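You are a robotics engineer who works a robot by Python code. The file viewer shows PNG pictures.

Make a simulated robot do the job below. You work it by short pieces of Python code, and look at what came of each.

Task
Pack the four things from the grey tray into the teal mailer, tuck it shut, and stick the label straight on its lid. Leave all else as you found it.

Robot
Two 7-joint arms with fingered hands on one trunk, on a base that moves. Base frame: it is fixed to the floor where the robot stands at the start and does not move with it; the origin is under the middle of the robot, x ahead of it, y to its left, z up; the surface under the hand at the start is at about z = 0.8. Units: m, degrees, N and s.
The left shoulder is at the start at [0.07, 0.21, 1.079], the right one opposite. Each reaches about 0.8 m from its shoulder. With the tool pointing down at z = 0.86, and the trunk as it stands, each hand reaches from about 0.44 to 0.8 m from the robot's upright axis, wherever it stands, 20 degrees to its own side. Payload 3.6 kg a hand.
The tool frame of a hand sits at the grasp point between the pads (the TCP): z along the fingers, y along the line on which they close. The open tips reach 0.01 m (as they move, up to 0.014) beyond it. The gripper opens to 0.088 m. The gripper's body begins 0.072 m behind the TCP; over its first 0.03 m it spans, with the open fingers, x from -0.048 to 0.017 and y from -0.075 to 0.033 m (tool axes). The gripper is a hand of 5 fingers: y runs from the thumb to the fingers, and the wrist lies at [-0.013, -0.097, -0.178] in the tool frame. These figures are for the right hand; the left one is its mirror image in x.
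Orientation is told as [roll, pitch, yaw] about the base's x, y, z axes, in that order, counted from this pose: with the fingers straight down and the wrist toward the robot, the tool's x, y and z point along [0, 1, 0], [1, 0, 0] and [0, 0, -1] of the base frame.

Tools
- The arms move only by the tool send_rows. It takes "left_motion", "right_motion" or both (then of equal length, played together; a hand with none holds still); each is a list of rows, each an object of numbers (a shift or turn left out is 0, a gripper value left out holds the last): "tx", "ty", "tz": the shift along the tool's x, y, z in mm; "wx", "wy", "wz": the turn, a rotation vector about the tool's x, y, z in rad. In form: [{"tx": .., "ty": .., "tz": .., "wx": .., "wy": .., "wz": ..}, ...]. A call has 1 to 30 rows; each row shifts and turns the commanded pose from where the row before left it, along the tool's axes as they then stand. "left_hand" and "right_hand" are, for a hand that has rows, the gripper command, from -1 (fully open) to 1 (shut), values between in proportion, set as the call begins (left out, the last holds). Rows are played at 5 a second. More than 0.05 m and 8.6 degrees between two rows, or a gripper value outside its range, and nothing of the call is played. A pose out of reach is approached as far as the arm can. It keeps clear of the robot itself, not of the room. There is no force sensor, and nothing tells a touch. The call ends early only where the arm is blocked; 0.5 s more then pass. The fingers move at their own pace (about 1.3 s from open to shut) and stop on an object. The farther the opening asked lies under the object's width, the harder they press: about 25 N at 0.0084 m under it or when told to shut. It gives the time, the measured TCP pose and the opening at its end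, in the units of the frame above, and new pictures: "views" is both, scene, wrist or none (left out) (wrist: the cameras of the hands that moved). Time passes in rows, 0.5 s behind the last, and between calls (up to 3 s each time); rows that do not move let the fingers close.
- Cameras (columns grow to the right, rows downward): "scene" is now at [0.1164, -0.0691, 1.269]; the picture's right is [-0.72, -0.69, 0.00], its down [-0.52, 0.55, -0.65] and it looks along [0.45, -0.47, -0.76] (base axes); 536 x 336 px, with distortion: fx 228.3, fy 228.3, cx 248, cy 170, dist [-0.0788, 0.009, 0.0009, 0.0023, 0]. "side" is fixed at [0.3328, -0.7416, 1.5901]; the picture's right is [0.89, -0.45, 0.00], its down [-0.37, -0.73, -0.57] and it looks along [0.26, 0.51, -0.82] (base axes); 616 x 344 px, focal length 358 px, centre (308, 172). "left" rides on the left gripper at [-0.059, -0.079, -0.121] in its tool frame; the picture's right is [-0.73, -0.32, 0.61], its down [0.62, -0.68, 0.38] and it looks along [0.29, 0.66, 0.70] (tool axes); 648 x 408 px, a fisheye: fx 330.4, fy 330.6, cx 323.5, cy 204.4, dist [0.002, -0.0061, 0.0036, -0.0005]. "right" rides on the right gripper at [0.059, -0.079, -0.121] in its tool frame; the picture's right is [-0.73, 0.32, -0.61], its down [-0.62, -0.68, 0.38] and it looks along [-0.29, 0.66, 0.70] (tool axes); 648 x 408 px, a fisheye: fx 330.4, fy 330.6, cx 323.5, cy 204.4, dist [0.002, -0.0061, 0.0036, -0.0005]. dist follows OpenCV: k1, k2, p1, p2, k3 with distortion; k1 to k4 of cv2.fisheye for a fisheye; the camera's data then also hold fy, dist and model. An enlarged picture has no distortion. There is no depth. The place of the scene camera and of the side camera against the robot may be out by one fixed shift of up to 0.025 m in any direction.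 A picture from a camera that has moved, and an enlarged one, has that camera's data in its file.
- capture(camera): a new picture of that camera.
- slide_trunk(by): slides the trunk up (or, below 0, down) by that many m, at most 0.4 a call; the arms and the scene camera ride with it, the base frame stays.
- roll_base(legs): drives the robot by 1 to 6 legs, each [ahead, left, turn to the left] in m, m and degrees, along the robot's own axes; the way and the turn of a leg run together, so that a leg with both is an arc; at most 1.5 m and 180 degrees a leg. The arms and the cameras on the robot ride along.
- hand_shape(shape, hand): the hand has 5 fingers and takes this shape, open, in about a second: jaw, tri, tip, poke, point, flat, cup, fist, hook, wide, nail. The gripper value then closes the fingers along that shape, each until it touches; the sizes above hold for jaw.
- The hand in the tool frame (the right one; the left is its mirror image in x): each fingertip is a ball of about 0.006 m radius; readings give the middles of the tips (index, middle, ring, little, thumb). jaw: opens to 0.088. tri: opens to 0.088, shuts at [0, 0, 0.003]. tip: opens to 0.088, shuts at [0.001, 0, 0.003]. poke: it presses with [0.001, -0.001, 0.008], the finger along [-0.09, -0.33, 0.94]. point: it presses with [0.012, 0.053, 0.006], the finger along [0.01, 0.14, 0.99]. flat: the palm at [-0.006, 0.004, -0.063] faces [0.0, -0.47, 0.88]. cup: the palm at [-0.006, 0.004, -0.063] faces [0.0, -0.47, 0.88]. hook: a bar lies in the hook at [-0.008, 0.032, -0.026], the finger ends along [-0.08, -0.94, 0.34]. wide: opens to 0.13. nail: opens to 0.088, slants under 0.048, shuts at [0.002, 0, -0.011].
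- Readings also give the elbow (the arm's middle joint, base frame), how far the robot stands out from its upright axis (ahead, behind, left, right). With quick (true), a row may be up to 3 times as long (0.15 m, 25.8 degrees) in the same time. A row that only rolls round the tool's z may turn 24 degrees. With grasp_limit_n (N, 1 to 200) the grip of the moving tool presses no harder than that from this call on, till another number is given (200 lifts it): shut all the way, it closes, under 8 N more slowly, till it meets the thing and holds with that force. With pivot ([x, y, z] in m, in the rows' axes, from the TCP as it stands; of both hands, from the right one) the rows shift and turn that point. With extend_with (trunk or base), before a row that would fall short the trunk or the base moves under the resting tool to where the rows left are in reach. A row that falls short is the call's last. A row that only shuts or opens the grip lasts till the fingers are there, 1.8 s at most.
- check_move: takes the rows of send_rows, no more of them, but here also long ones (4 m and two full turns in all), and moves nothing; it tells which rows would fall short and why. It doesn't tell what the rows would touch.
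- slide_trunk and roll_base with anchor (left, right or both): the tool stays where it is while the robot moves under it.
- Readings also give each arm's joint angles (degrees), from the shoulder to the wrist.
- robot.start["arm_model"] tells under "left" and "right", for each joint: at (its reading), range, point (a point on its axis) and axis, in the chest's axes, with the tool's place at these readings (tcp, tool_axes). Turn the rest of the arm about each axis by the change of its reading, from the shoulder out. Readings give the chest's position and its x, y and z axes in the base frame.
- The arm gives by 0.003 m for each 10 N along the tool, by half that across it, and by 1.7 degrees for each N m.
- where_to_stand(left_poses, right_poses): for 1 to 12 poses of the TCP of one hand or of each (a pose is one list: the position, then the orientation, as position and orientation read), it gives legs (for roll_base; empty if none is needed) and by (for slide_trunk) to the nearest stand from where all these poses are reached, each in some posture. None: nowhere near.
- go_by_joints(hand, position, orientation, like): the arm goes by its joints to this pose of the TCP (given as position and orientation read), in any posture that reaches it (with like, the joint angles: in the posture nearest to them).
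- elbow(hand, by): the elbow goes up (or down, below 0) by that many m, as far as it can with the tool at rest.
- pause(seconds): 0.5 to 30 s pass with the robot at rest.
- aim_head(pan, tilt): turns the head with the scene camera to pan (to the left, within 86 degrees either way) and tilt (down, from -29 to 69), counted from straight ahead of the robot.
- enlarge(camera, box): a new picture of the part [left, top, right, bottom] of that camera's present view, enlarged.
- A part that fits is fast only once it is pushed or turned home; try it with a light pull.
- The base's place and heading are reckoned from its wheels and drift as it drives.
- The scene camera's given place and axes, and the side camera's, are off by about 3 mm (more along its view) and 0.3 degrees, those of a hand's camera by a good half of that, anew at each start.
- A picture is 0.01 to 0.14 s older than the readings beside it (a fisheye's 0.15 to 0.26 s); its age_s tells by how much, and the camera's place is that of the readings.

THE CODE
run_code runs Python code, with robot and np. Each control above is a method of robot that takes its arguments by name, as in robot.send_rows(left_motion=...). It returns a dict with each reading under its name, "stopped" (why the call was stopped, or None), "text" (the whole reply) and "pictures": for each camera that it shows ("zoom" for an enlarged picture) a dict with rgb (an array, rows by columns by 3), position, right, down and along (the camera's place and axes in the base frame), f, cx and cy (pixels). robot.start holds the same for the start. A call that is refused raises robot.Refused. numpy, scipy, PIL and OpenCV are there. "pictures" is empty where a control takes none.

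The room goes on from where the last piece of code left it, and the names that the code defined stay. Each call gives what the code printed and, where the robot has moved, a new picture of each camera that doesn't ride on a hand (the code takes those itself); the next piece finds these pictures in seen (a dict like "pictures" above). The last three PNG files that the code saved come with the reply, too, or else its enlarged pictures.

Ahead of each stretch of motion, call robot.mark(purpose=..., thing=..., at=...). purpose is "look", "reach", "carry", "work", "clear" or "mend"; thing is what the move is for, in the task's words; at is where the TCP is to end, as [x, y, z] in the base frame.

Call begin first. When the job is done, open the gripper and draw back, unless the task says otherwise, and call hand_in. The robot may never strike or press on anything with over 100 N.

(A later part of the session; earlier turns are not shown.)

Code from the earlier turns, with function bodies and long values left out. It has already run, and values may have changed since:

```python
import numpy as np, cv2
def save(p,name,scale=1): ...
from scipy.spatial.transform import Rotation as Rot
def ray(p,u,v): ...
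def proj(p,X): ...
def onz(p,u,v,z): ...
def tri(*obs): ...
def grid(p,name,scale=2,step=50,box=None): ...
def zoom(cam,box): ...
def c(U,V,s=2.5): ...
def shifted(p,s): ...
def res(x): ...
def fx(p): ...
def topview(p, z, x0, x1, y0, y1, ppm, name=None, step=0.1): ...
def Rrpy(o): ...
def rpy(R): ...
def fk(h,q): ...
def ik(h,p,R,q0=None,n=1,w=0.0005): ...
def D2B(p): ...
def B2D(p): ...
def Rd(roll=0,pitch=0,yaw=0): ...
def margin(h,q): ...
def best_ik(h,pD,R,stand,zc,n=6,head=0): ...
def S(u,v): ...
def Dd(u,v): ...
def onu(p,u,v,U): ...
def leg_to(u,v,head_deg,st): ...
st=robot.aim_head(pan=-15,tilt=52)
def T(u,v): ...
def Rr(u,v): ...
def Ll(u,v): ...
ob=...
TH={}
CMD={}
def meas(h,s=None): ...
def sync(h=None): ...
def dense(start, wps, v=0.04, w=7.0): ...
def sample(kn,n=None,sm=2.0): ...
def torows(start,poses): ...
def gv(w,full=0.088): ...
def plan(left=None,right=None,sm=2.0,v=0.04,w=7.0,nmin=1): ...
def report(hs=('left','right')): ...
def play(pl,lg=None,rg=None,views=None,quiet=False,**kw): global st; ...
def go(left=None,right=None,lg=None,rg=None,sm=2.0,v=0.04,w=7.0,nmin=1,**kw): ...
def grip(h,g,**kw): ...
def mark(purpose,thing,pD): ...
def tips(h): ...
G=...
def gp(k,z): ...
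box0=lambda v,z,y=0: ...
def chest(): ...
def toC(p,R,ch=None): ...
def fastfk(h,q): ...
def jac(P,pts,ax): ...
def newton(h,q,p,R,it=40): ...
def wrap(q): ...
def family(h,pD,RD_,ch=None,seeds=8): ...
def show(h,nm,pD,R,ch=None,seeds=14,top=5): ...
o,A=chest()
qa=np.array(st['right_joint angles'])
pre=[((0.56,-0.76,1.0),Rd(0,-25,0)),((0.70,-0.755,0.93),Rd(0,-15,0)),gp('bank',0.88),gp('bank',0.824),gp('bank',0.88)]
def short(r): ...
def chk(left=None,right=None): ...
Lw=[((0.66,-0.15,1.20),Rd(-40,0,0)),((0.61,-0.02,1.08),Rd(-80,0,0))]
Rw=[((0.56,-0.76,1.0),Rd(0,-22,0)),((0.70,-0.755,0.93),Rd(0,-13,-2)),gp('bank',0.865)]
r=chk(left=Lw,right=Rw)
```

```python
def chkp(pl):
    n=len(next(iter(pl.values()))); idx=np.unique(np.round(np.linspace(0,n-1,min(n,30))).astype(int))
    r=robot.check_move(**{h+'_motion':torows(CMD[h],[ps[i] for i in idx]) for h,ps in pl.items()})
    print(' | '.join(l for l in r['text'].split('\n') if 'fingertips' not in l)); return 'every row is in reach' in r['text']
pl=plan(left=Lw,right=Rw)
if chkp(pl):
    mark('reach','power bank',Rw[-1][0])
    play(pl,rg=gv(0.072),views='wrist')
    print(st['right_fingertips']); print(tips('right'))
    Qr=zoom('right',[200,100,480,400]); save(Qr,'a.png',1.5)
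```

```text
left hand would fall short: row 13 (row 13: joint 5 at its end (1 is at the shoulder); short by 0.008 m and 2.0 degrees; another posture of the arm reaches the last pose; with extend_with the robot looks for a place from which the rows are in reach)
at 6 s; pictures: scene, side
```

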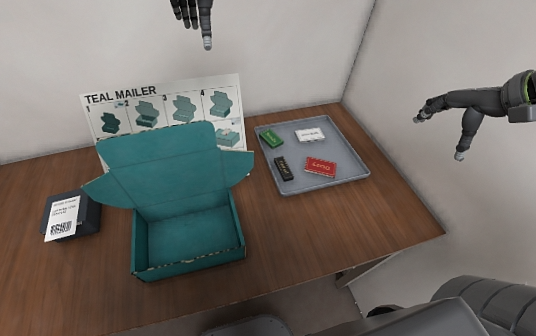

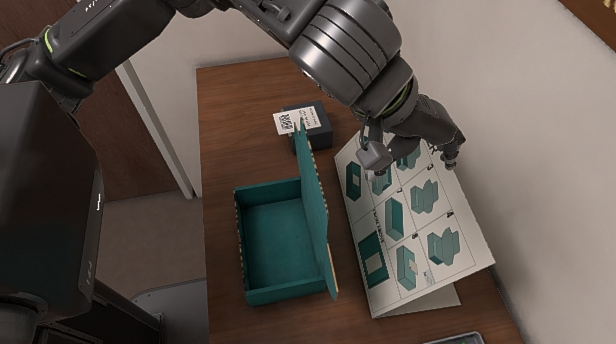

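```python
def CH(u,v,z=1.2,hd=0): return (np.array([u,v,z]),Rot.from_euler('z',hd,degrees=True).as_matrix())
def Rzy(z,y):
    z=np.array(z,float); z/=np.linalg.norm(z); y=np.array(y,float); y-=z*(y@z); y/=np.linalg.norm(y); return np.stack([np.cross(y,z),y,z],1)
c2=CH(0.02,-0.30)
print(st['left_joint angles'])
show('left','ready now',(0.61,-0.02,1.08),Rd(-80,0,0))
show('left','ready now60',(0.61,-0.02,1.08),Rd(-55,0,0))
show('left','hug start',(0.565,-0.13,0.98),Rd(-80,0,0),c2)
show('left','hug start60',(0.565,-0.13,0.98),Rd(-60,0,0),c2)
show('left','hug end',(0.50,-0.23,0.98),Rd(-80,0,0),c2)
show('right','hug start',(0.565,-0.47,0.98),Rd(80,0,0),c2)
show('right','hug end',(0.50,-0.38,0.98),Rd(80,0,0),c2)
show('left','label palm down 40',(0.575,0.005,0.878),Rd(0,-50,0),c2)
show('left','label palm up',(0.575,0.005,0.878),Rzy([1,0,0],[0,0,-1]),c2)
```

```text
[122.7, 2.8, -98.1, 70.8, 88.7, -80.8, 68.4]
ready now 98
   m 31 [-34. 104.   4.  94.  29.  50. 139.] elb [0.26 0.15 1.25]
   m 26 [  1.  63.   7.  94. 137. -55.  11.] elb [0.22 0.13 1.06]
   m 17 [ 108.   87. -127.   94.    7.   46.  155.] elb [0.24 0.16 1.19]
   m 13 [ 67.  87. -84.  94.   3.  45. 158.] elb [0.23 0.16 1.18]
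   m 13 [   6.   49.   17.   94.  -62.   67. -158.] elb [0.24 0.09 1.01]
ready now60 102
   m 34 [  1.  82.   1. 102. 129. -47.  13.] elb [0.22 0.16 1.16]
   m 30 [-17. 116. -11. 102.  18.  36. 140.] elb [0.26 0.13 1.31]
   m 23 [ 37.  90. -41. 102. 141. -41.   5.] elb [0.22 0.16 1.19]
   m 22 [ 80.  90. -84. 102. 141. -41.   4.] elb [0.22 0.16 1.2 ]
   m 20 [ 122.   90. -127.  102.  142.  -41.    4.] elb [0.22 0.16 1.2 ]
hug start 109
   m 47 [ 69.  63. -99.  94.  33.  25. 123.] elb [0.24 0.17 1.14]
   m 45 [ 18.  45. -23.  94. 118. -36.  13.] elb [0.18 0.12 1.  ]
   m 30 [  80.   61. -114.   94. -134.  -29.  -66.] elb [0.25 0.17 1.16]
   m 16 [ 42.  61. -63.  94.  -9.  22. 156.] elb [0.21 0.17 1.08]
   m 13 [  14.   23.    2.   94.  -89.   59. -159.] elb [0.18 0.03 0.93]
hug start60 130
   m 41 [ 26.  52. -30. 102.  90. -38.  36.] elb [0.2  0.14 1.03]
   m 41 [ 54.  65. -70. 102. 112. -18.  28.] elb [0.22 0.18 1.12]
   m 29 [  91.   64. -118.  102.    9.    9.  143.] elb [0.25 0.17 1.19]
   m 27 [  26.   52.  -30.  102.  -90.   38. -144.] elb [0.2  0.15 1.03]
   m 19 [  54.   65.  -71.  102.  -67.   18. -153.] elb [0.22 0.18 1.12]
hug end 177
   m 29 [  2.  18.  -6. 114.  75. -50.  34.] elb [0.13 0.   0.91]
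   m 29 [ 36.  58. -64. 114.  16.   1. 125.] elb [0.21 0.16 1.06]
   m 29 [ 23.  53. -47. 114.  92.  -9.  44.] elb [0.19 0.14 1.02]
   m 29 [   5.   31.  -16.  114. -100.   36. -141.] elb [0.14 0.06 0.93]
   m 29 [  30.   56.  -57.  114.  -79.    4. -142.] elb [0.2  0.15 1.04]
hug start 107
   m 47 [ 67.  63. -97.  94.  30.  25. 125.] elb [ 0.24 -0.77  1.13]
   m 44 [ 18.  45. -22.  94. 118. -36.  13.] elb [ 0.18 -0.72  0.99]
   m 30 [  82.   61. -117.   94. -132.  -30.  -67.] elb [ 0.26 -0.77  1.16]
   m 14 [ 41.  61. -61.  94. -12.  23. 158.] elb [ 0.21 -0.76  1.08]
   m 12 [  14.   21.    4.   94.  -90.   61. -159.] elb [ 0.18 -0.62  0.93]
hug end 162
   m 30 [  40.   61.  -69.  114. -133.   -4.  -84.] elb [ 0.21 -0.76  1.07]
   m 30 [ 30.  58. -56. 114. 131.  -4.   9.] elb [ 0.2  -0.76  1.05]
   m 30 [  71.   61. -107.  114.  -92.  -19. -115.] elb [ 0.25 -0.76  1.14]
   m 30 [ 11.  45. -29. 114.  91. -22.  38.] elb [ 0.16 -0.72  0.98]
   m 30 [  77.   60. -114.  114.   90.   22.   65.] elb [ 0.26 -0.76  1.15]
label palm down 40 158
   m 40 [ -7.  17.   5. 104.  21. -11.  -3.] elb [0.08 0.01 0.91]
   m 40 [ -7.  25.  -1. 104. -14. -10.  38.] elb [0.08 0.04 0.92]
   m 40 [ -6.  35. -10. 104. -46. -16.  80.] elb [0.09 0.08 0.94]
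   m 40 [ -2.  45. -22. 104. 123.  25. -80.] elb [0.11 0.12 0.98]
   m 39 [ 16.  60. -51. 104. -58. -41. 118.] elb [0.15 0.17 1.04]
label palm up 57
   m 33 [  12.   54.  -36.  110.    9.  -47. -125.] elb [0.15 0.15 1.01]
   m 33 [ 44.  65. -78. 110.   3. -45. -97.] elb [0.2  0.18 1.09]
   m 26 [  78.   62. -120.  110.   -3.  -45.  -75.] elb [0.25 0.17 1.15]
   m 15 [  4.  -7.  21. 110.  13. -62. 155.] elb [ 0.14 -0.12  0.9 ]
   m  4 [  -1.   24.   -3.  110.   14.  -55. -167.] elb [0.11 0.03 0.92]
at 6 s; pictures: none, as the robot has not moved
```

```python
Lw=[((0.66,-0.17,1.19),Rd(-25,-10,0)),((0.62,-0.04,1.06),Rd(-50,-10,0))]
pl=plan(left=Lw,right=Rw)
if chkp(pl):
    mark('reach','power bank',Rw[-1][0])
    play(pl,rg=gv(0.072),views='wrist')
    print(st['right_fingertips']); print(tips('right'))
    Qr=zoom('right',[200,100,480,400]); save(Qr,'a.png',1.5)
```

```text
every row is in reach
rows 14
left p [ 0.619  -0.0378  1.0564] rpy [-50.1  -9.8   0.3] err mm [-1.   2.2 -3.6] deg [-0.1  0.2  0.3] w 0.0875 q [93.8, 89.9, -104.4, 107.2, 143.6, -27.0, -8.5] elb [0.219 0.162 1.194]
right p [ 0.7926 -0.7566  0.864 ] rpy [ 0.   0.  -3.5] err mm [ 1.6 -0.  -1. ] deg [0. 0. 0.] w 0.074 q [48.7, 38.5, -33.5, 54.7, 46.7, -54.4, 4.3] elb [ 0.4   -0.742  1.053]
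t 10.8 stopped None chest z 1.2008
[[0.005, 0.0422, 0.0037], [-0.0091, 0.0421, 0.0032], [-0.0232, 0.0424, -0.0001], [-0.0367, 0.0422, -0.0127], [-0.0003, -0.0419, 0.0029]]
[[ 0.8351 -0.7542  0.8603]
 [ 0.8341 -0.7683  0.8608]
 [ 0.8335 -0.7824  0.8641]
 [ 0.8325 -0.7958  0.8767]
 [ 0.7508 -0.7544  0.8611]]
at 11 s; pictures: scene, side, a.png
```

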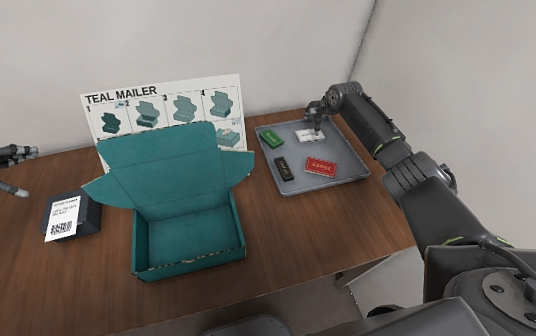

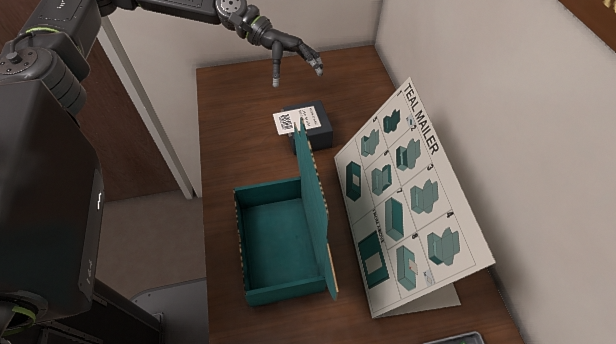

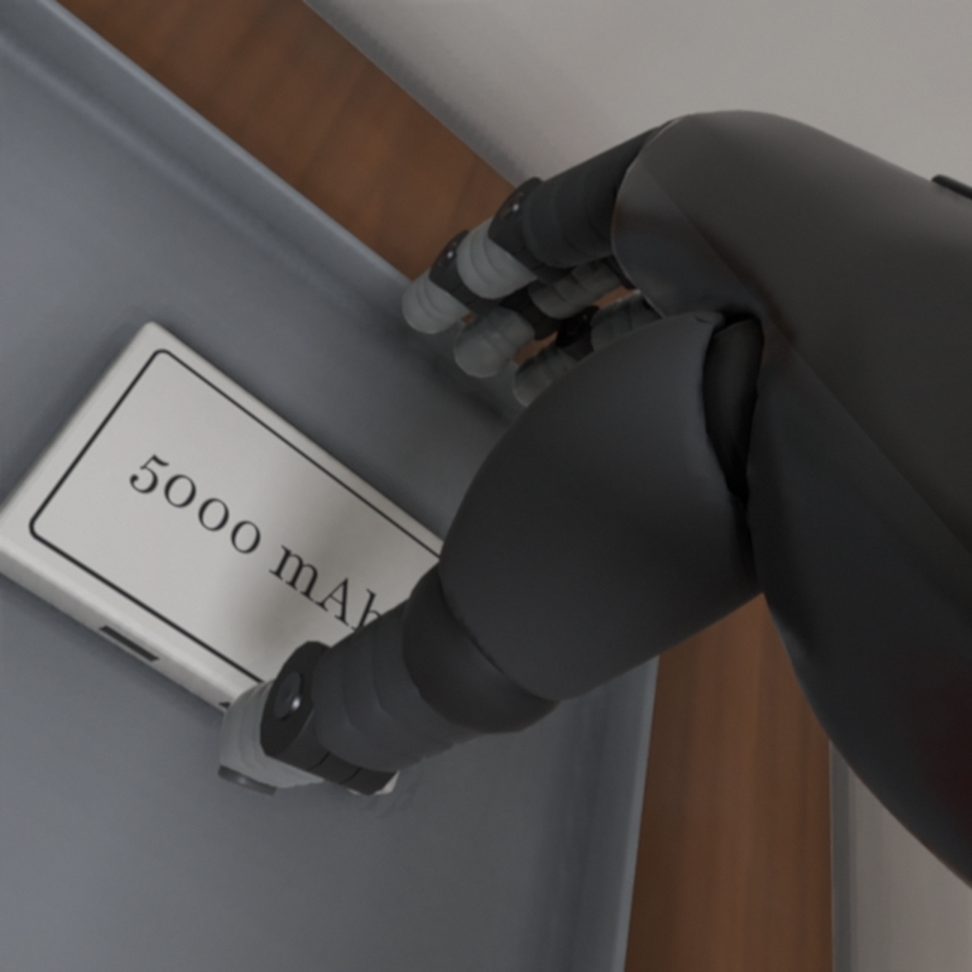

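```python
for nm,uv,o_ in (('bankBL',(160,348),ob['bankBL']),('bankFL',(28,529),ob['bankFL'])):
    print(nm,B2D(onz(Qr,*c(*uv,1.5),0.821)),TH[nm]); X,e=tri((Qr,*c(*uv,1.5)),*o_); print('  ',B2D(X),e)
tp=tips('right'); print((proj(Qr,[D2B(t) for t in tp])+.5)*1.5-.5)
# tray floor: bottom edge of the bank's front face
for uv in ((0,575),(110,648),(215,716)):
    print(B2D(onz(Qr,*c(*uv,1.5),0.809)), onu(Qr,*c(*uv,1.5),0.765))
```

```text
bankBL [ 0.815  -0.7172  0.821 ] [ 0.816  -0.7154  0.8212]
   [ 0.816  -0.7159  0.8209] [0.0015, 0.0008, 0.0014, 0.001]
bankFL [ 0.7705 -0.7146  0.821 ] [ 0.7716 -0.7128  0.8206]
   [ 0.7713 -0.7133  0.8205] [0.0015, 0.0005, 0.0013, 0.0011]
[[435.3758 309.262 ]
 [485.5897 350.9413]
 [543.5306 385.2811]
 [631.6228 405.2279]
 [281.3369 727.043 ]]
[ 0.765  -0.7164  0.809 ] [ 0.765  -0.7164  0.809 ]
[ 0.7629 -0.7406  0.809 ] [ 0.765  -0.7428  0.8008]
[ 0.7609 -0.7656  0.809 ] [ 0.765  -0.7723  0.7926]
at 11 s; pictures: none, as the robot has not moved
```

```python
sync()
G['bank']=((0.791,-0.757),-3.5,0.052)
mark('reach','power bank',gp('bank',0.8205)[0])
go(right=[gp('bank',0.8205)],v=0.02)
print(tips('right'))
grip('right',gv(0.040),grasp_limit_n=15,views='wrist')
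print(st['right_fingertips']); print(tips('right'))
Qr=zoom('right',[200,100,480,400]); save(Qr,'a.png',1.2)
save(zoom('scene',[280,100,360,160]),'b.png',1.5)
```

```text
rows 5
right p [ 0.7895 -0.7574  0.8213] rpy [ 0.   0.  -3.5] err mm [-1.5 -0.4  0.8] deg [0. 0. 0.] w 0.074 q [46.8, 35.7, -33.5, 48.4, 46.9, -48.4, 1.1] elb [ 0.404 -0.729  1.04 ]
t 12.4 stopped None chest z 1.2008
[[ 0.8319 -0.7549  0.8176]
 [ 0.831  -0.769   0.8181]
 [ 0.8304 -0.7831  0.8214]
 [ 0.8294 -0.7966  0.834 ]
 [ 0.7477 -0.7551  0.8184]]
rows 1
right p [ 0.7896 -0.7572  0.8212] rpy [-0.1  0.  -3.5] err mm [-1.4 -0.2  0.7] deg [-0.1  0.   0. ] w 0.05 q [46.8, 35.7, -33.5, 48.5, 46.9, -48.3, 1.2] elb [ 0.404 -0.729  1.04 ]
t 13.7 stopped None chest z 1.2008
[[0.0048, 0.031, 0.0033], [-0.0084, 0.031, 0.0029], [-0.023, 0.0299, -0.0001], [-0.0364, 0.0278, -0.01], [0.0005, -0.0309, 0.0031]]
[[ 0.8208 -0.7543  0.8179]
 [ 0.82   -0.7675  0.8183]
 [ 0.818  -0.782   0.8213]
 [ 0.8151 -0.7953  0.8313]
 [ 0.7588 -0.7549  0.8181]]
at 14 s; pictures: scene, side, a.png, b.png
```

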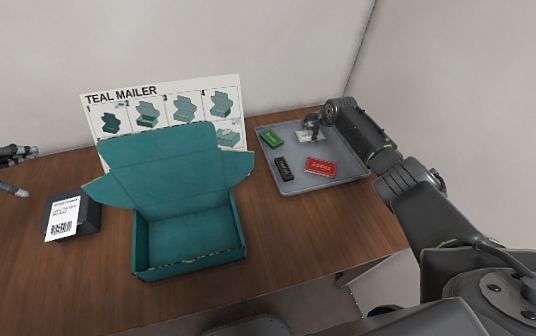

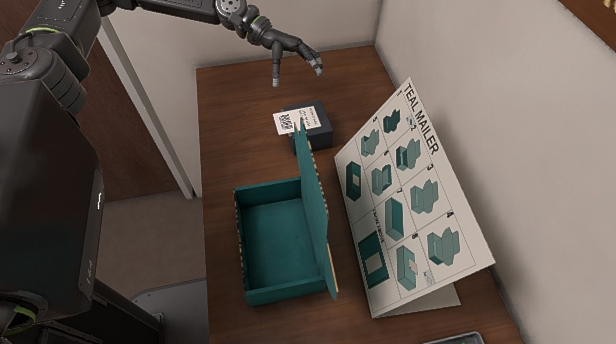

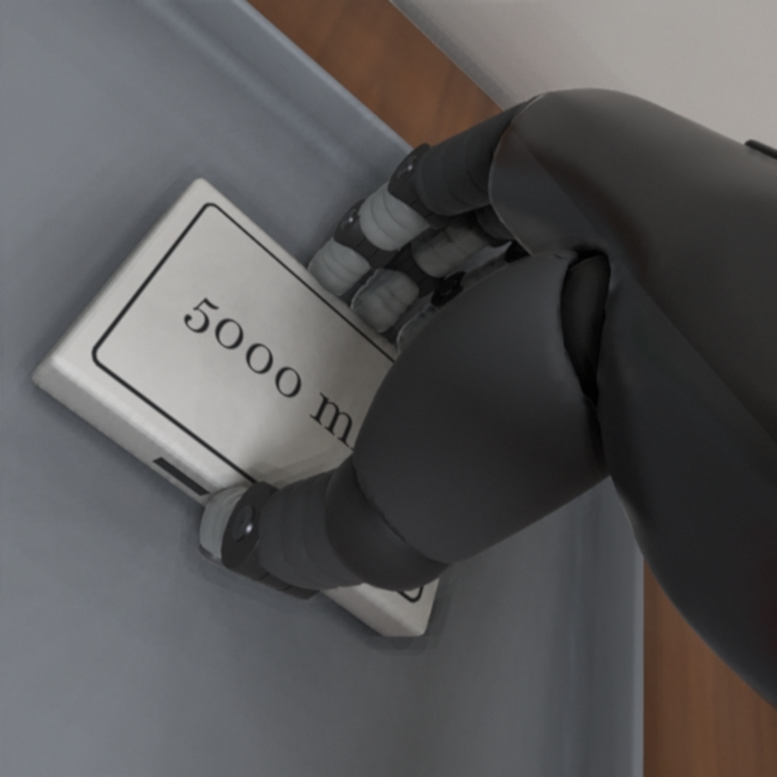

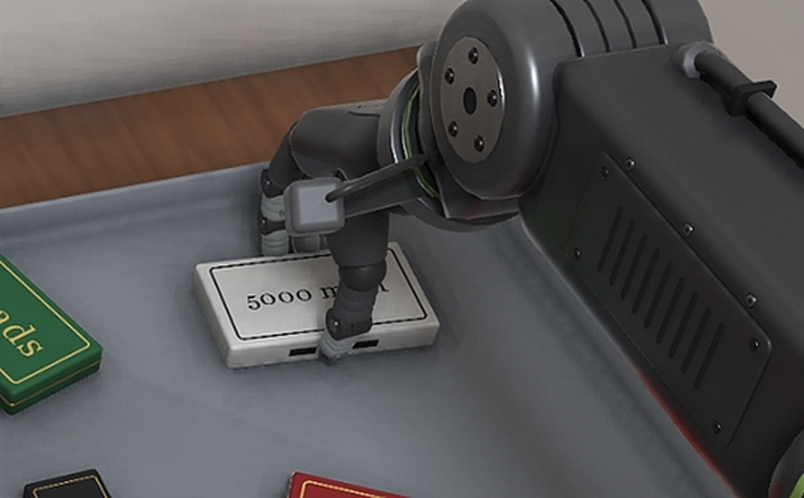

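```python
def carry_in(k,v,yaw=0,u=0.513):
    p=CMD['right'][0]
    return [((p[0],p[1],0.86),None,0.02),((0.56,-0.64,0.925),Rd(0,0,20)),((0.505,-0.53,0.93),Rd(0,0,25)),((0.505,-0.42,0.93),Rd(0,0,10+yaw)),((u,v,0.92),Rd(0,0,yaw))]
wp=carry_in('bank',-0.342)
pl=plan(right=wp)
if chkp(pl):
    mark('carry','power bank',(0.513,-0.342,0.822))
    play(pl,views='wrist')
    save(st['pictures']['right'],'a.png',1.5)
```

```text
every row is in reach
rows 19
right p [ 0.5076 -0.5039  0.9322] rpy [ 0.  -0.1 20.9] err mm [  -5.4 -161.9   12.2] deg [ 0.  -0.1 20.9] w 0.0476 q [26.9, 56.5, -45.0, 143.9, 33.9, -81.2, 47.7] elb [ 0.301 -0.808  1.044]
t 17.1 stopped None chest z 1.1994
at 17 s; pictures: scene, side, a.png
```

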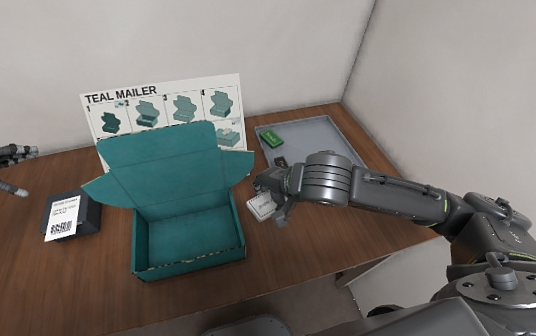

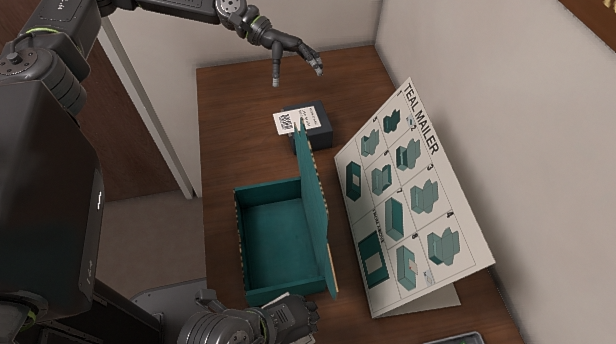

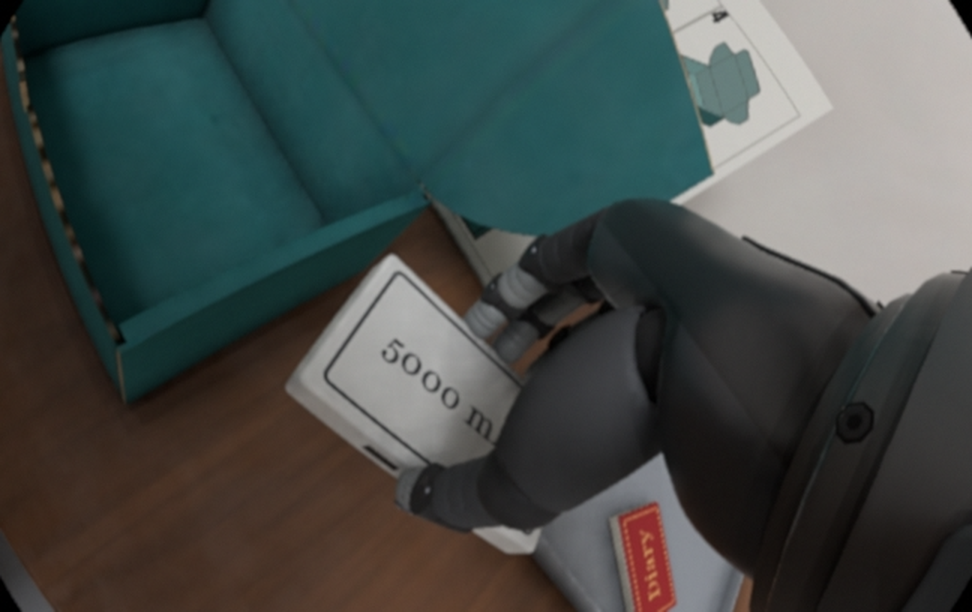

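```python
print(st['text'])
Q2=zoom('right',[200,100,480,400]); save(Q2,'a.png',1.2)
sync('right')
for wp in ([((0.515,-0.42,0.925),Rd(0,0,22)),((0.515,-0.342,0.92),Rd(0,0,5)),((0.513,-0.342,0.822),Rd(0,0,0))],
           [((0.515,-0.42,0.925),Rd(0,0,28)),((0.515,-0.342,0.91),Rd(0,0,15)),((0.513,-0.342,0.822),Rd(0,0,0))]):
    chkp(plan(right=wp))
show('right','here',*CMD['right'],top=8)
```

```text
t: 17.1
left_position: [0.5876, -0.1971, 1.0569]
left_orientation: [-50.1, -9.8, -14.7]
left_width: 0.0875
left_shape: jaw
left_fingertips: [[-0.005, 0.0494, 0.0022], [0.0089, 0.0503, 0.0031], [0.0229, 0.0504, -0.0003], [0.0364, 0.0471, -0.0158], [0.0002, -0.0498, 0.0013]]
left_joint angles: [94.0, 89.9, -104.3, 107.3, 143.2, -27.0, -7.9]
left_elbow: [0.2536, 0.0992, 1.1972]
right_position: [0.3599, -0.6181, 0.9322]
right_orientation: [0.0, -0.1, 5.9]
right_width: 0.0476
right_shape: jaw
right_fingertips: [[0.0055, 0.0296, 0.0036], [-0.0086, 0.0303, 0.0036], [-0.0224, 0.0256, 0.0004], [-0.0364, 0.0262, -0.0096], [0.0013, -0.033, 0.0021]]
right_joint angles: [26.9, 56.5, -45.0, 143.9, 33.9, -81.2, 47.7]
right_elbow: [0.0814, -0.8583, 1.0441]
right hand out of reach, approached as far as the arm can: row 14 (row 14: joint 4, 6 at its end (1 is at the shoulder); short by 0.01 m and 1.0 degrees)
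right joints allow a turn about the tool's z of: [0.0, -230.0]
trunk travel left (down, up): [-0.735, 0.205]
robot x, y, heading: [0.0274, -0.3796, -14.8]
stands out: [0.558, 0.267, 0.576, 0.527]
chest position: [0.0294, -0.3746, 1.1994]
chest axes: [[0.9678, -0.2518, -0.0007], [0.2518, 0.9678, -0.0001], [0.0007, -0.0001, 1.0]]
head pan, tilt: [-15.1, 52.0]
every row is in reach
every row is in reach
here 0
at 17 s; pictures: scene, side, a.png
```

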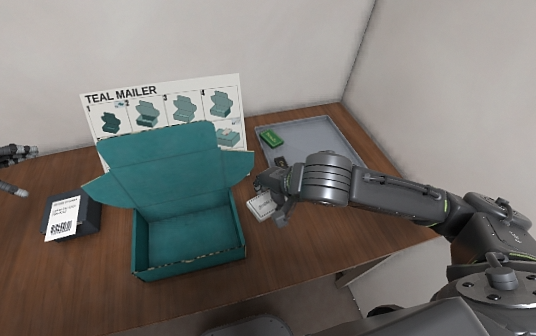

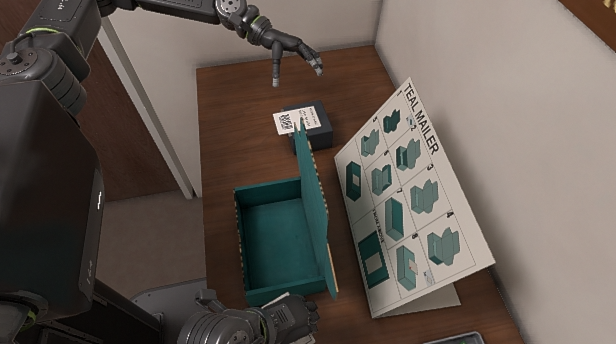

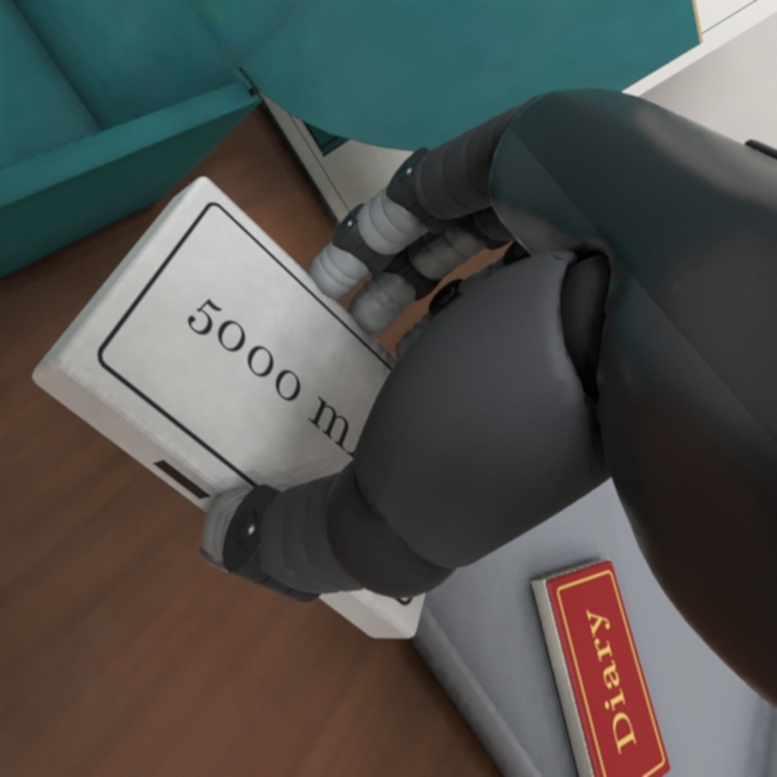

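```python
def report(hs=('left','right')):
    for h in hs:
        p,R=meas(h); e=p-CMD[h][0]; a=np.degrees(Rot.from_matrix(R@CMD[h][1].T).as_rotvec())
        print(h,'p',p,'rpy',rpy(R).round(1),'err mm',(e*1000).round(1),'deg',a.round(1),'w',st[h+'_width'],'q',st[h+'_joint angles'],'elb',B2D(st[h+'_elbow']).round(3))
    print('t',st['t'],'stopped',st['stopped'],'chest z',st['chest position'][2])
    for l in st['text'].split('\n'):
        if 'reach' in l or 'blocked' in l or 'short' in l: print('!!',l)
def fell(): return bool(st['stopped']) or 'out of reach' in st['text']
mark('carry','power bank',(0.513,-0.342,0.822))
go(right=[((0.513,-0.42,0.925),Rd(0,0,26)),((0.513,-0.345,0.915),Rd(0,0,14)),((0.513,-0.340,0.87),Rd(0,0,4))],v=0.035,views='wrist')
save(st['pictures']['right'],'a.png',1.5)
```

```text
rows 9
right p [ 0.5142 -0.338   0.8691] rpy [-0.1  0.2  4.4] err mm [ 1.2  2.  -0.9] deg [-0.1  0.2  0.4] w 0.0389 q [90.2, 12.3, -122.0, 122.7, 36.8, -80.5, 122.0] elb [ 0.505 -0.602  1.185]
t 19.6 stopped None chest z 1.1993
at 20 s; pictures: scene, side, a.png
```

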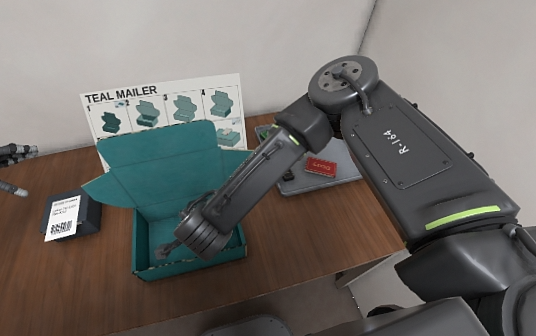

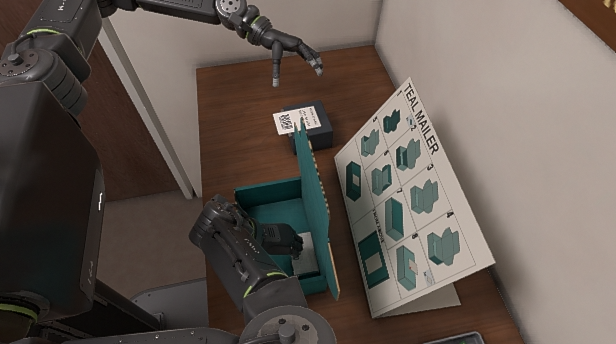

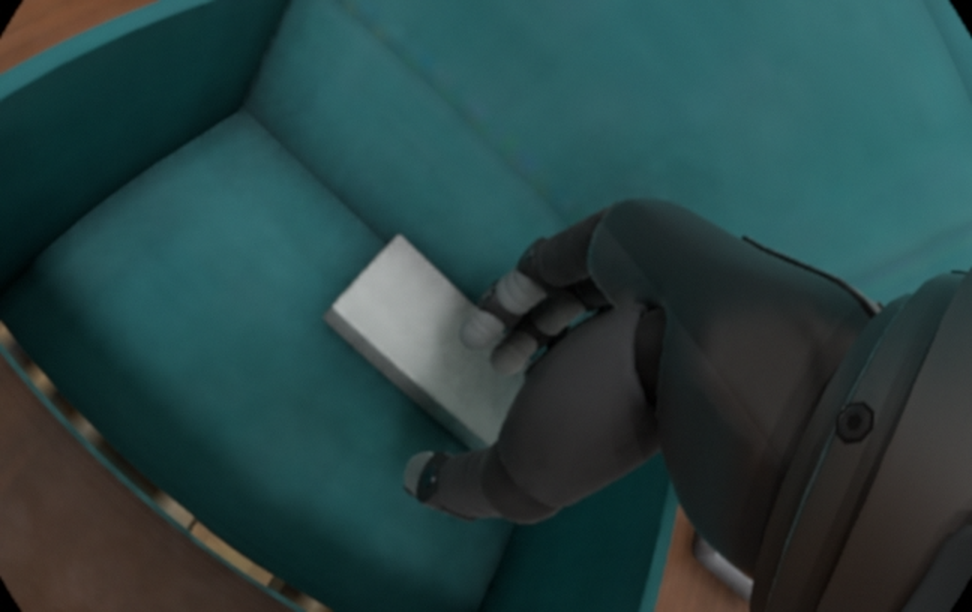

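```python
W=st['pictures']['right']
for uv in ((399,235),(331,308),(488,443)): print(B2D(onz(W,*c(*uv,1.5),0.822)))
Pd=fx(zoom('side',[260,200,345,300])); save(Pd,'a.png',2)
Q2=zoom('right',[180,120,400,400]); save(Q2,'b.png',1.5)
print(st['right_fingertips'])
```

```text
[ 0.589  -0.2918  0.822 ]
[ 0.5355 -0.2912  0.822 ]
[ 0.5365 -0.3789  0.822 ]
[[0.0055, 0.0255, 0.004], [-0.0102, 0.0255, 0.0029], [-0.0224, 0.0256, 0.0004], [-0.0363, 0.0281, -0.0104], [-0.0004, -0.0274, 0.0029]]
at 20 s; pictures: a.png, b.png
```

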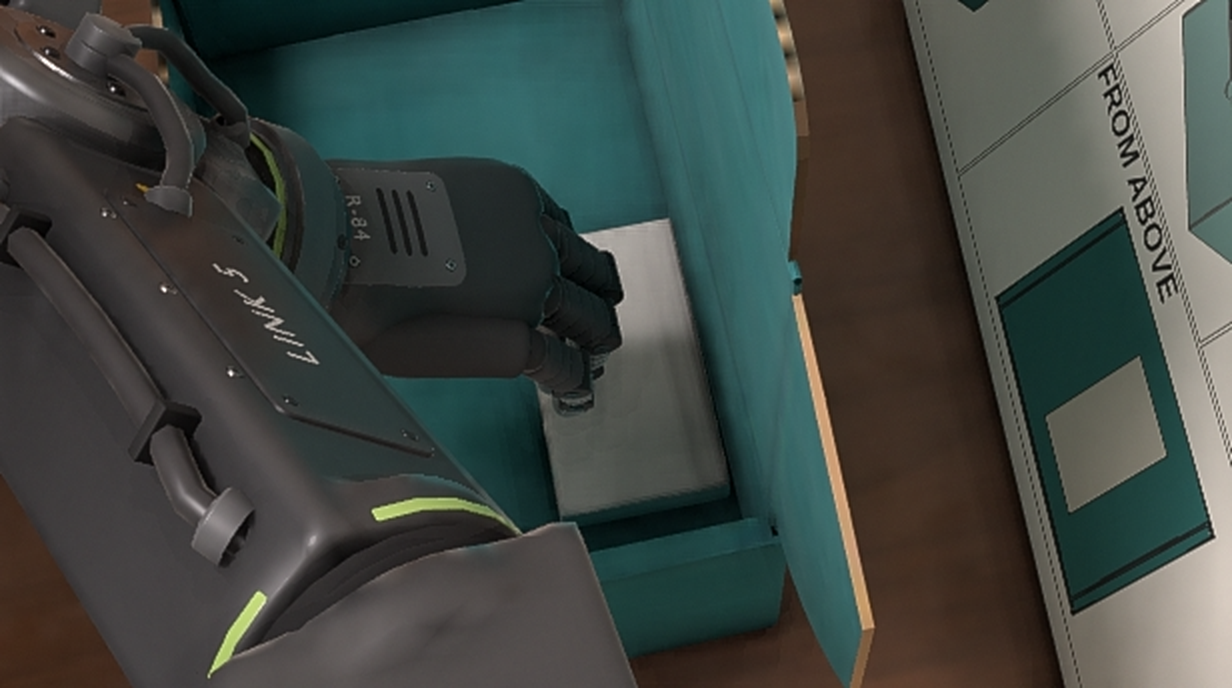

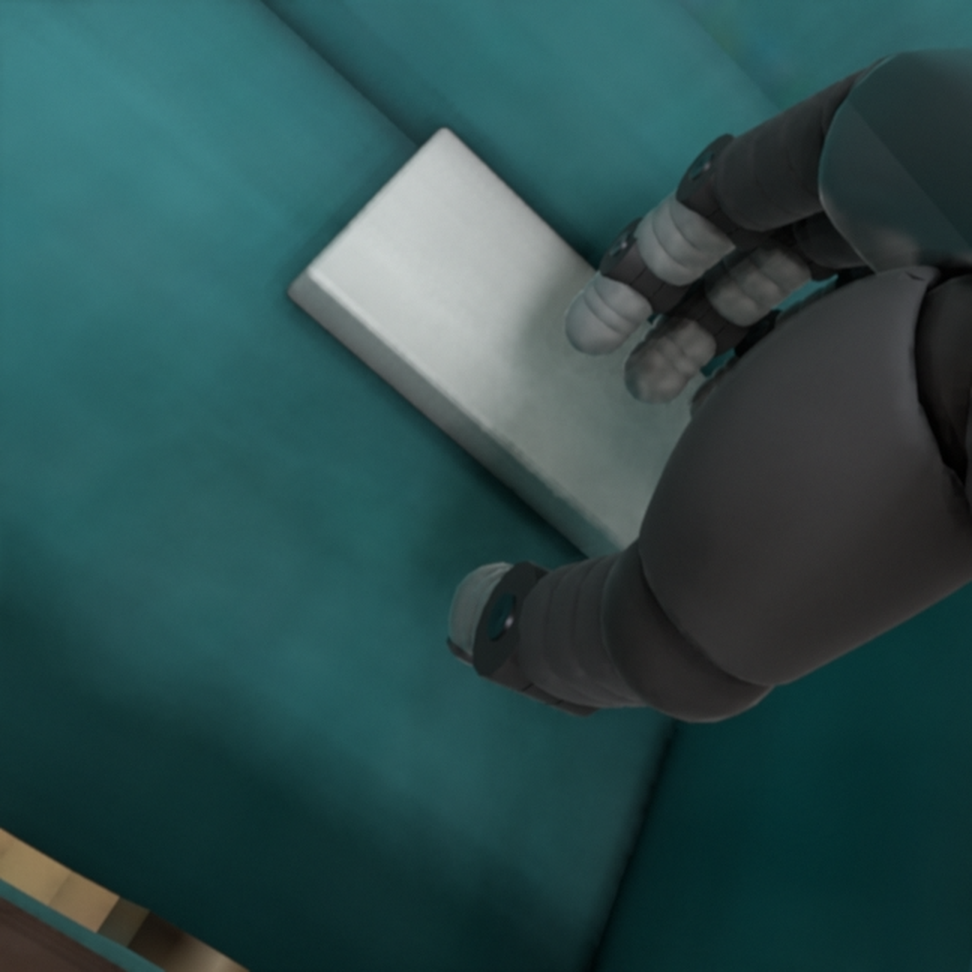

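```python
Pd=fx(zoom('side',[235,15,345,95])); save(Pd,'a.png',2)
Ql=zoom('left',[130,100,430,400]); save(Ql,'b.png',1.5)
print(st['left_fingertips'])
p,R=meas('left'); print((proj(Pd,[D2B(t) for t in tips('left')])+.5)*2-.5)
print((proj(Ql,[D2B(t) for t in tips('left')])+.5)*1.5-.5)
o_,d_=ray(Pd,*c(700,400,2)); print('view dir in tool',R.T@B2D(d_))
```

```text
[[-0.005, 0.0494, 0.0022], [0.0089, 0.0503, 0.0031], [0.0229, 0.0504, -0.0003], [0.0364, 0.0471, -0.0158], [0.0002, -0.0498, 0.0013]]
[[878.1327 508.5786]
 [880.1765 519.8832]
 [874.8513 515.5112]
 [845.393  469.5668]
 [501.8669 614.5654]]
[[620.1877 283.7761]
 [577.8272 321.6065]
 [525.1096 353.6206]
 [436.0288 377.0017]
 [795.4123 753.2427]]
view dir in tool [ 0.9818  0.0364 -0.1865]
at 20 s; pictures: a.png, b.png
```

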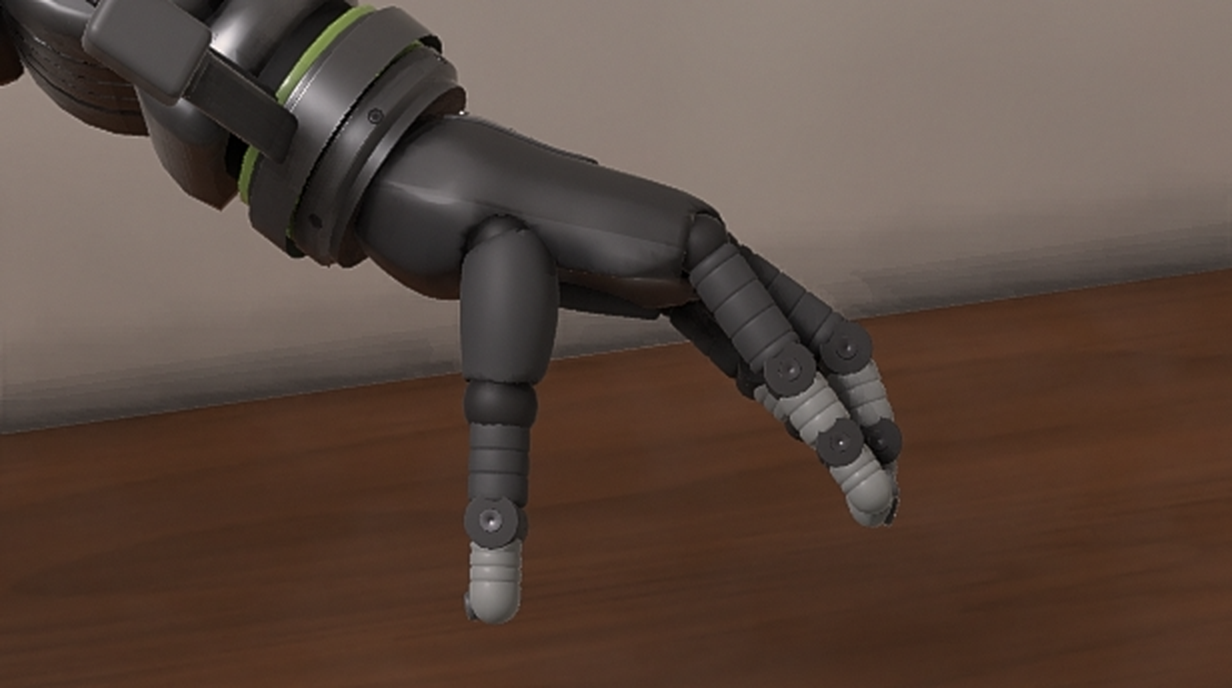

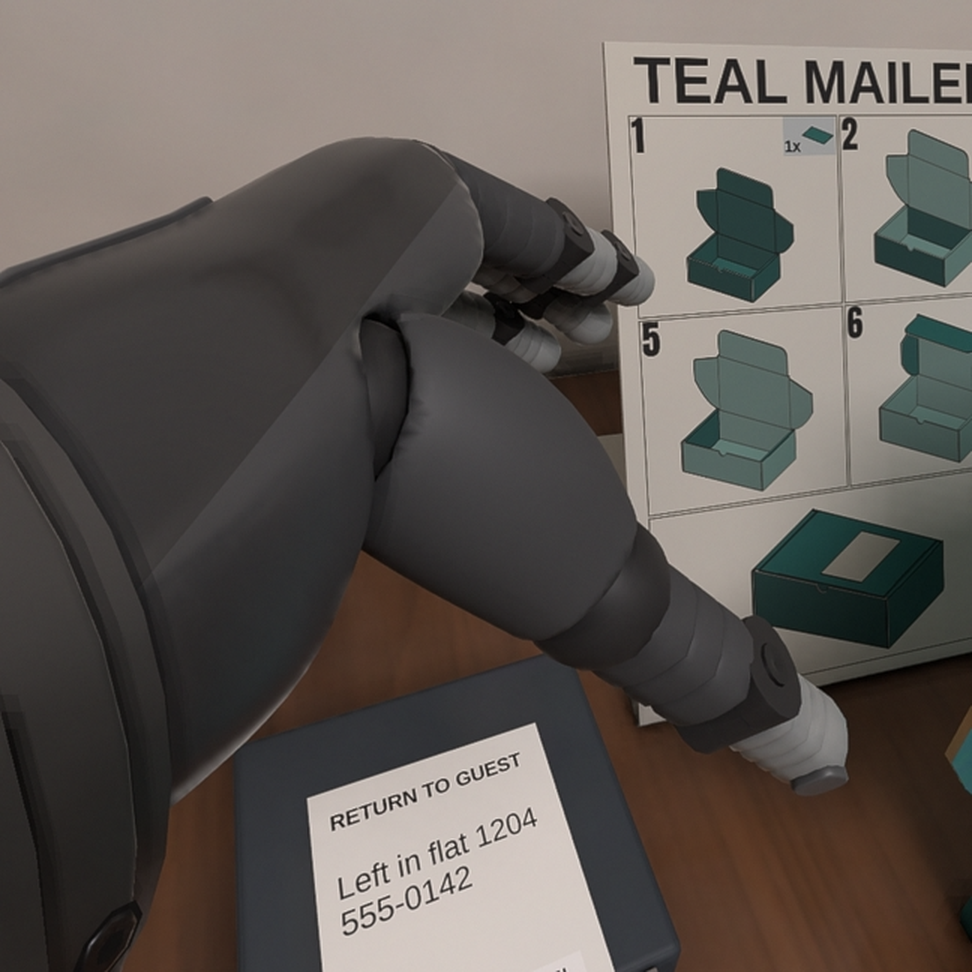

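```python
mark('clear','power bank',(0.513,-0.36,0.914))
st=robot.hand_shape(shape='tri',hand='right'); print(st['right_fingertips'],st['right_width'])
sync('right')
out=[((0.513,-0.35,0.914),Rd(0,0,18)),((0.513,-0.43,0.914),Rd(0,0,32)),((0.516,-0.53,0.914),Rd(0,0,38))]
wp=out+[((0.60,-0.62,0.905),Rd(0,0,28)),((0.79,-0.62,0.885),Rd(0,0,19)),gp('beads',0.85)]
pl=plan(right=wp)
if chkp(pl):
    mark('reach','beads case',gp('beads',0.818)[0])
    play(pl,views='wrist')
    Qr=zoom('right',[200,100,480,400]); save(Qr,'a.png',1.5)
    Pt=fx(zoom('scene',[245,100,335,170])); save(Pt,'b.png',2)
    print(tips('right'))
```

```text
[[0.0071, 0.0462, 0.0029], [-0.0068, 0.0486, 0.0031], [-0.0213, -0.0069, -0.0417], [-0.0307, -0.008, -0.0479], [0.0, -0.049, 0.0025]] 0.0868
every row is in reach
rows 18
right p [ 0.8046 -0.6198  0.8501] rpy [ 0.2  0.  18.7] err mm [-3.4 -2.8  0.1] deg [ 0.2  0.1 -0.3] w 0.0831 q [80.9, 36.1, -110.7, 55.2, 99.3, -27.4, 0.1] elb [ 0.458 -0.722  1.149]
t 24.7 stopped None chest z 1.2029
[[ 0.8502 -0.5966  0.848 ]
 [ 0.8538 -0.6102  0.8473]
 [ 0.8055 -0.6415  0.8973]
 [ 0.8083 -0.6518  0.9018]
 [ 0.7572 -0.6357  0.8491]]
at 25 s; pictures: scene, side, a.png, b.png
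```

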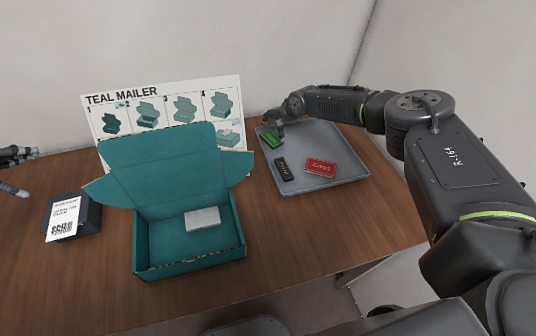

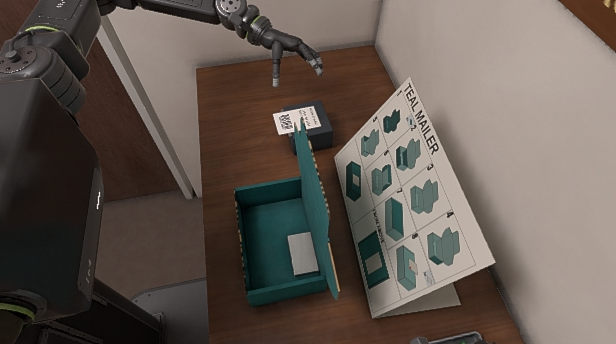

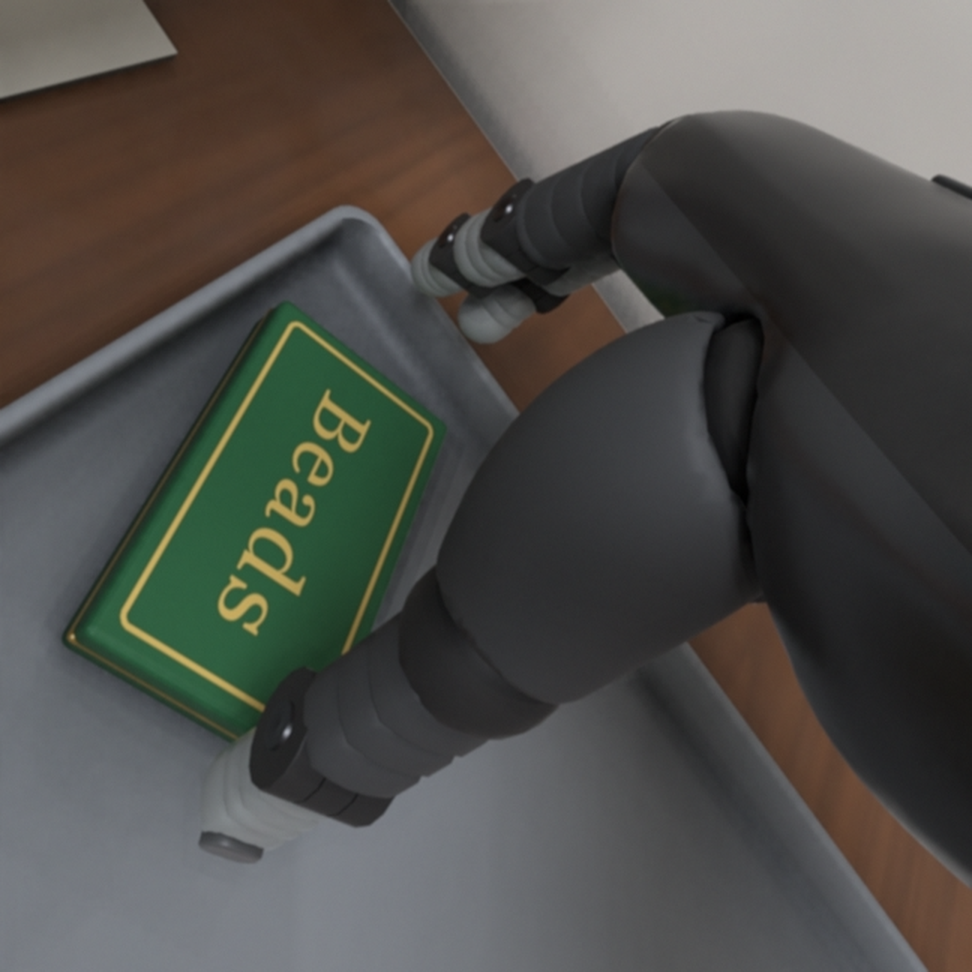

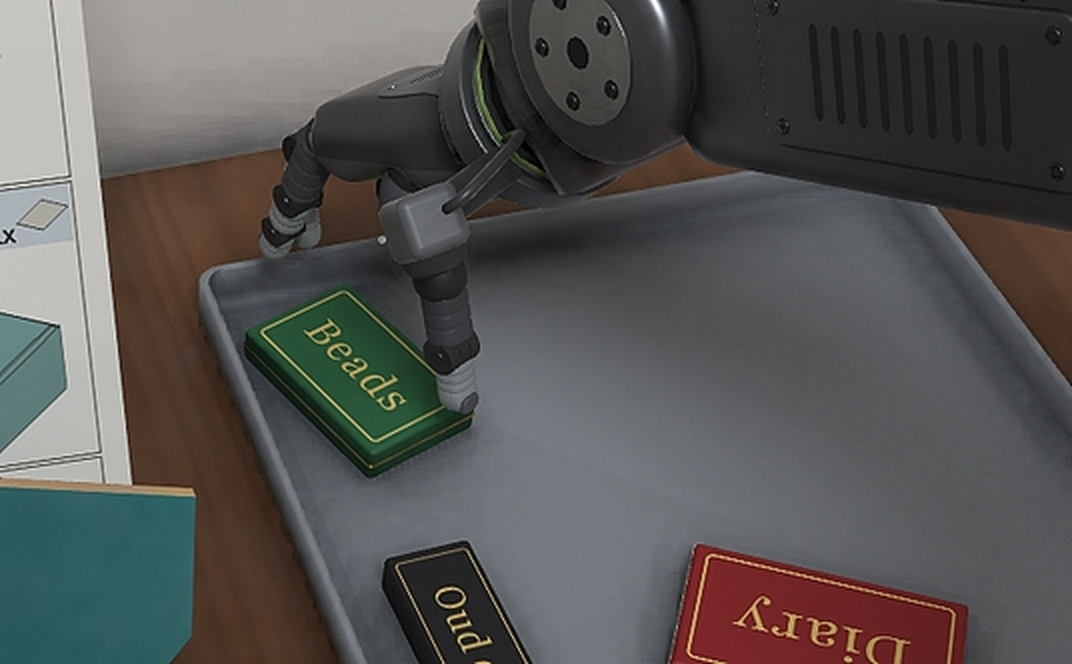

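```python
p,R=meas('right'); print(st['right_fingertips'])
for nm,a,b in (('BL',(292,321),(260,332)),('BR',(434,430),(343,289)),('FL',(120,620),(374,442))):
    X,e=tri((Qr,*c(*a,1.5)),(Pt,*c(*b,2))); X2=B2D(onz(Qr,*c(*a,1.5),0.8225))
    print(nm,B2D(X),e,X2,'tool',R.T@(X2-p))
for nm,a,z in (('gold seam FL',(68,640),0.817),('seam front',(232,738),0.817),('topBL',(282,302),0.821),('topBR',(447,426),0.821)):
    X2=B2D(onz(Qr,*c(*a,1.5),z)); print(nm,X2,R.T@(X2-p))
for a in ((380,225),(450,330),(515,410)): print('rim',B2D(onz(Qr,*c(*a,1.5),0.825)))
print((proj(Qr,[D2B(t) for t in tips('right')])+.5)*1.5-.5)
```

```text
[[0.0073, 0.0506, 0.0021], [-0.0067, 0.0496, 0.0028], [-0.0207, -0.0061, -0.0473], [-0.0313, -0.0068, -0.0518], [0.0001, -0.05, 0.001]]
BL [ 0.831  -0.5855  0.8238] [0.001, 0.001] [ 0.8308 -0.5859  0.8225] tool [0.0236 0.0357 0.0277]
BR [ 0.8433 -0.6229  0.8261] [0.0014, 0.0014] [ 0.8449 -0.6244  0.8225] tool [-0.0174  0.0367  0.0275]
FL [ 0.7652 -0.6088  0.8249] [0.0003, 0.0003] [ 0.766  -0.6093  0.8225] tool [ 0.0222 -0.0333  0.0277]
gold seam FL [ 0.7597 -0.6069  0.817 ] [ 0.0265 -0.0384  0.0332]
seam front [ 0.7706 -0.6382  0.817 ] [-0.0067 -0.0382  0.0331]
topBL [ 0.8329 -0.5813  0.821 ] [0.0273 0.0391 0.0292]
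topBR [ 0.8502 -0.6263  0.821 ] [-0.0209  0.0411  0.029 ]
rim [ 0.8676 -0.5793  0.825 ]
rim [ 0.8658 -0.6094  0.825 ]
rim [ 0.8677 -0.6347  0.825 ]
[[444.0212 273.5538]
 [488.0444 319.8029]
 [689.2041 523.9241]
 [765.3953 564.0215]
 [259.7956 788.6704]]
at 25 s; pictures: none, as the robot has not moved
```

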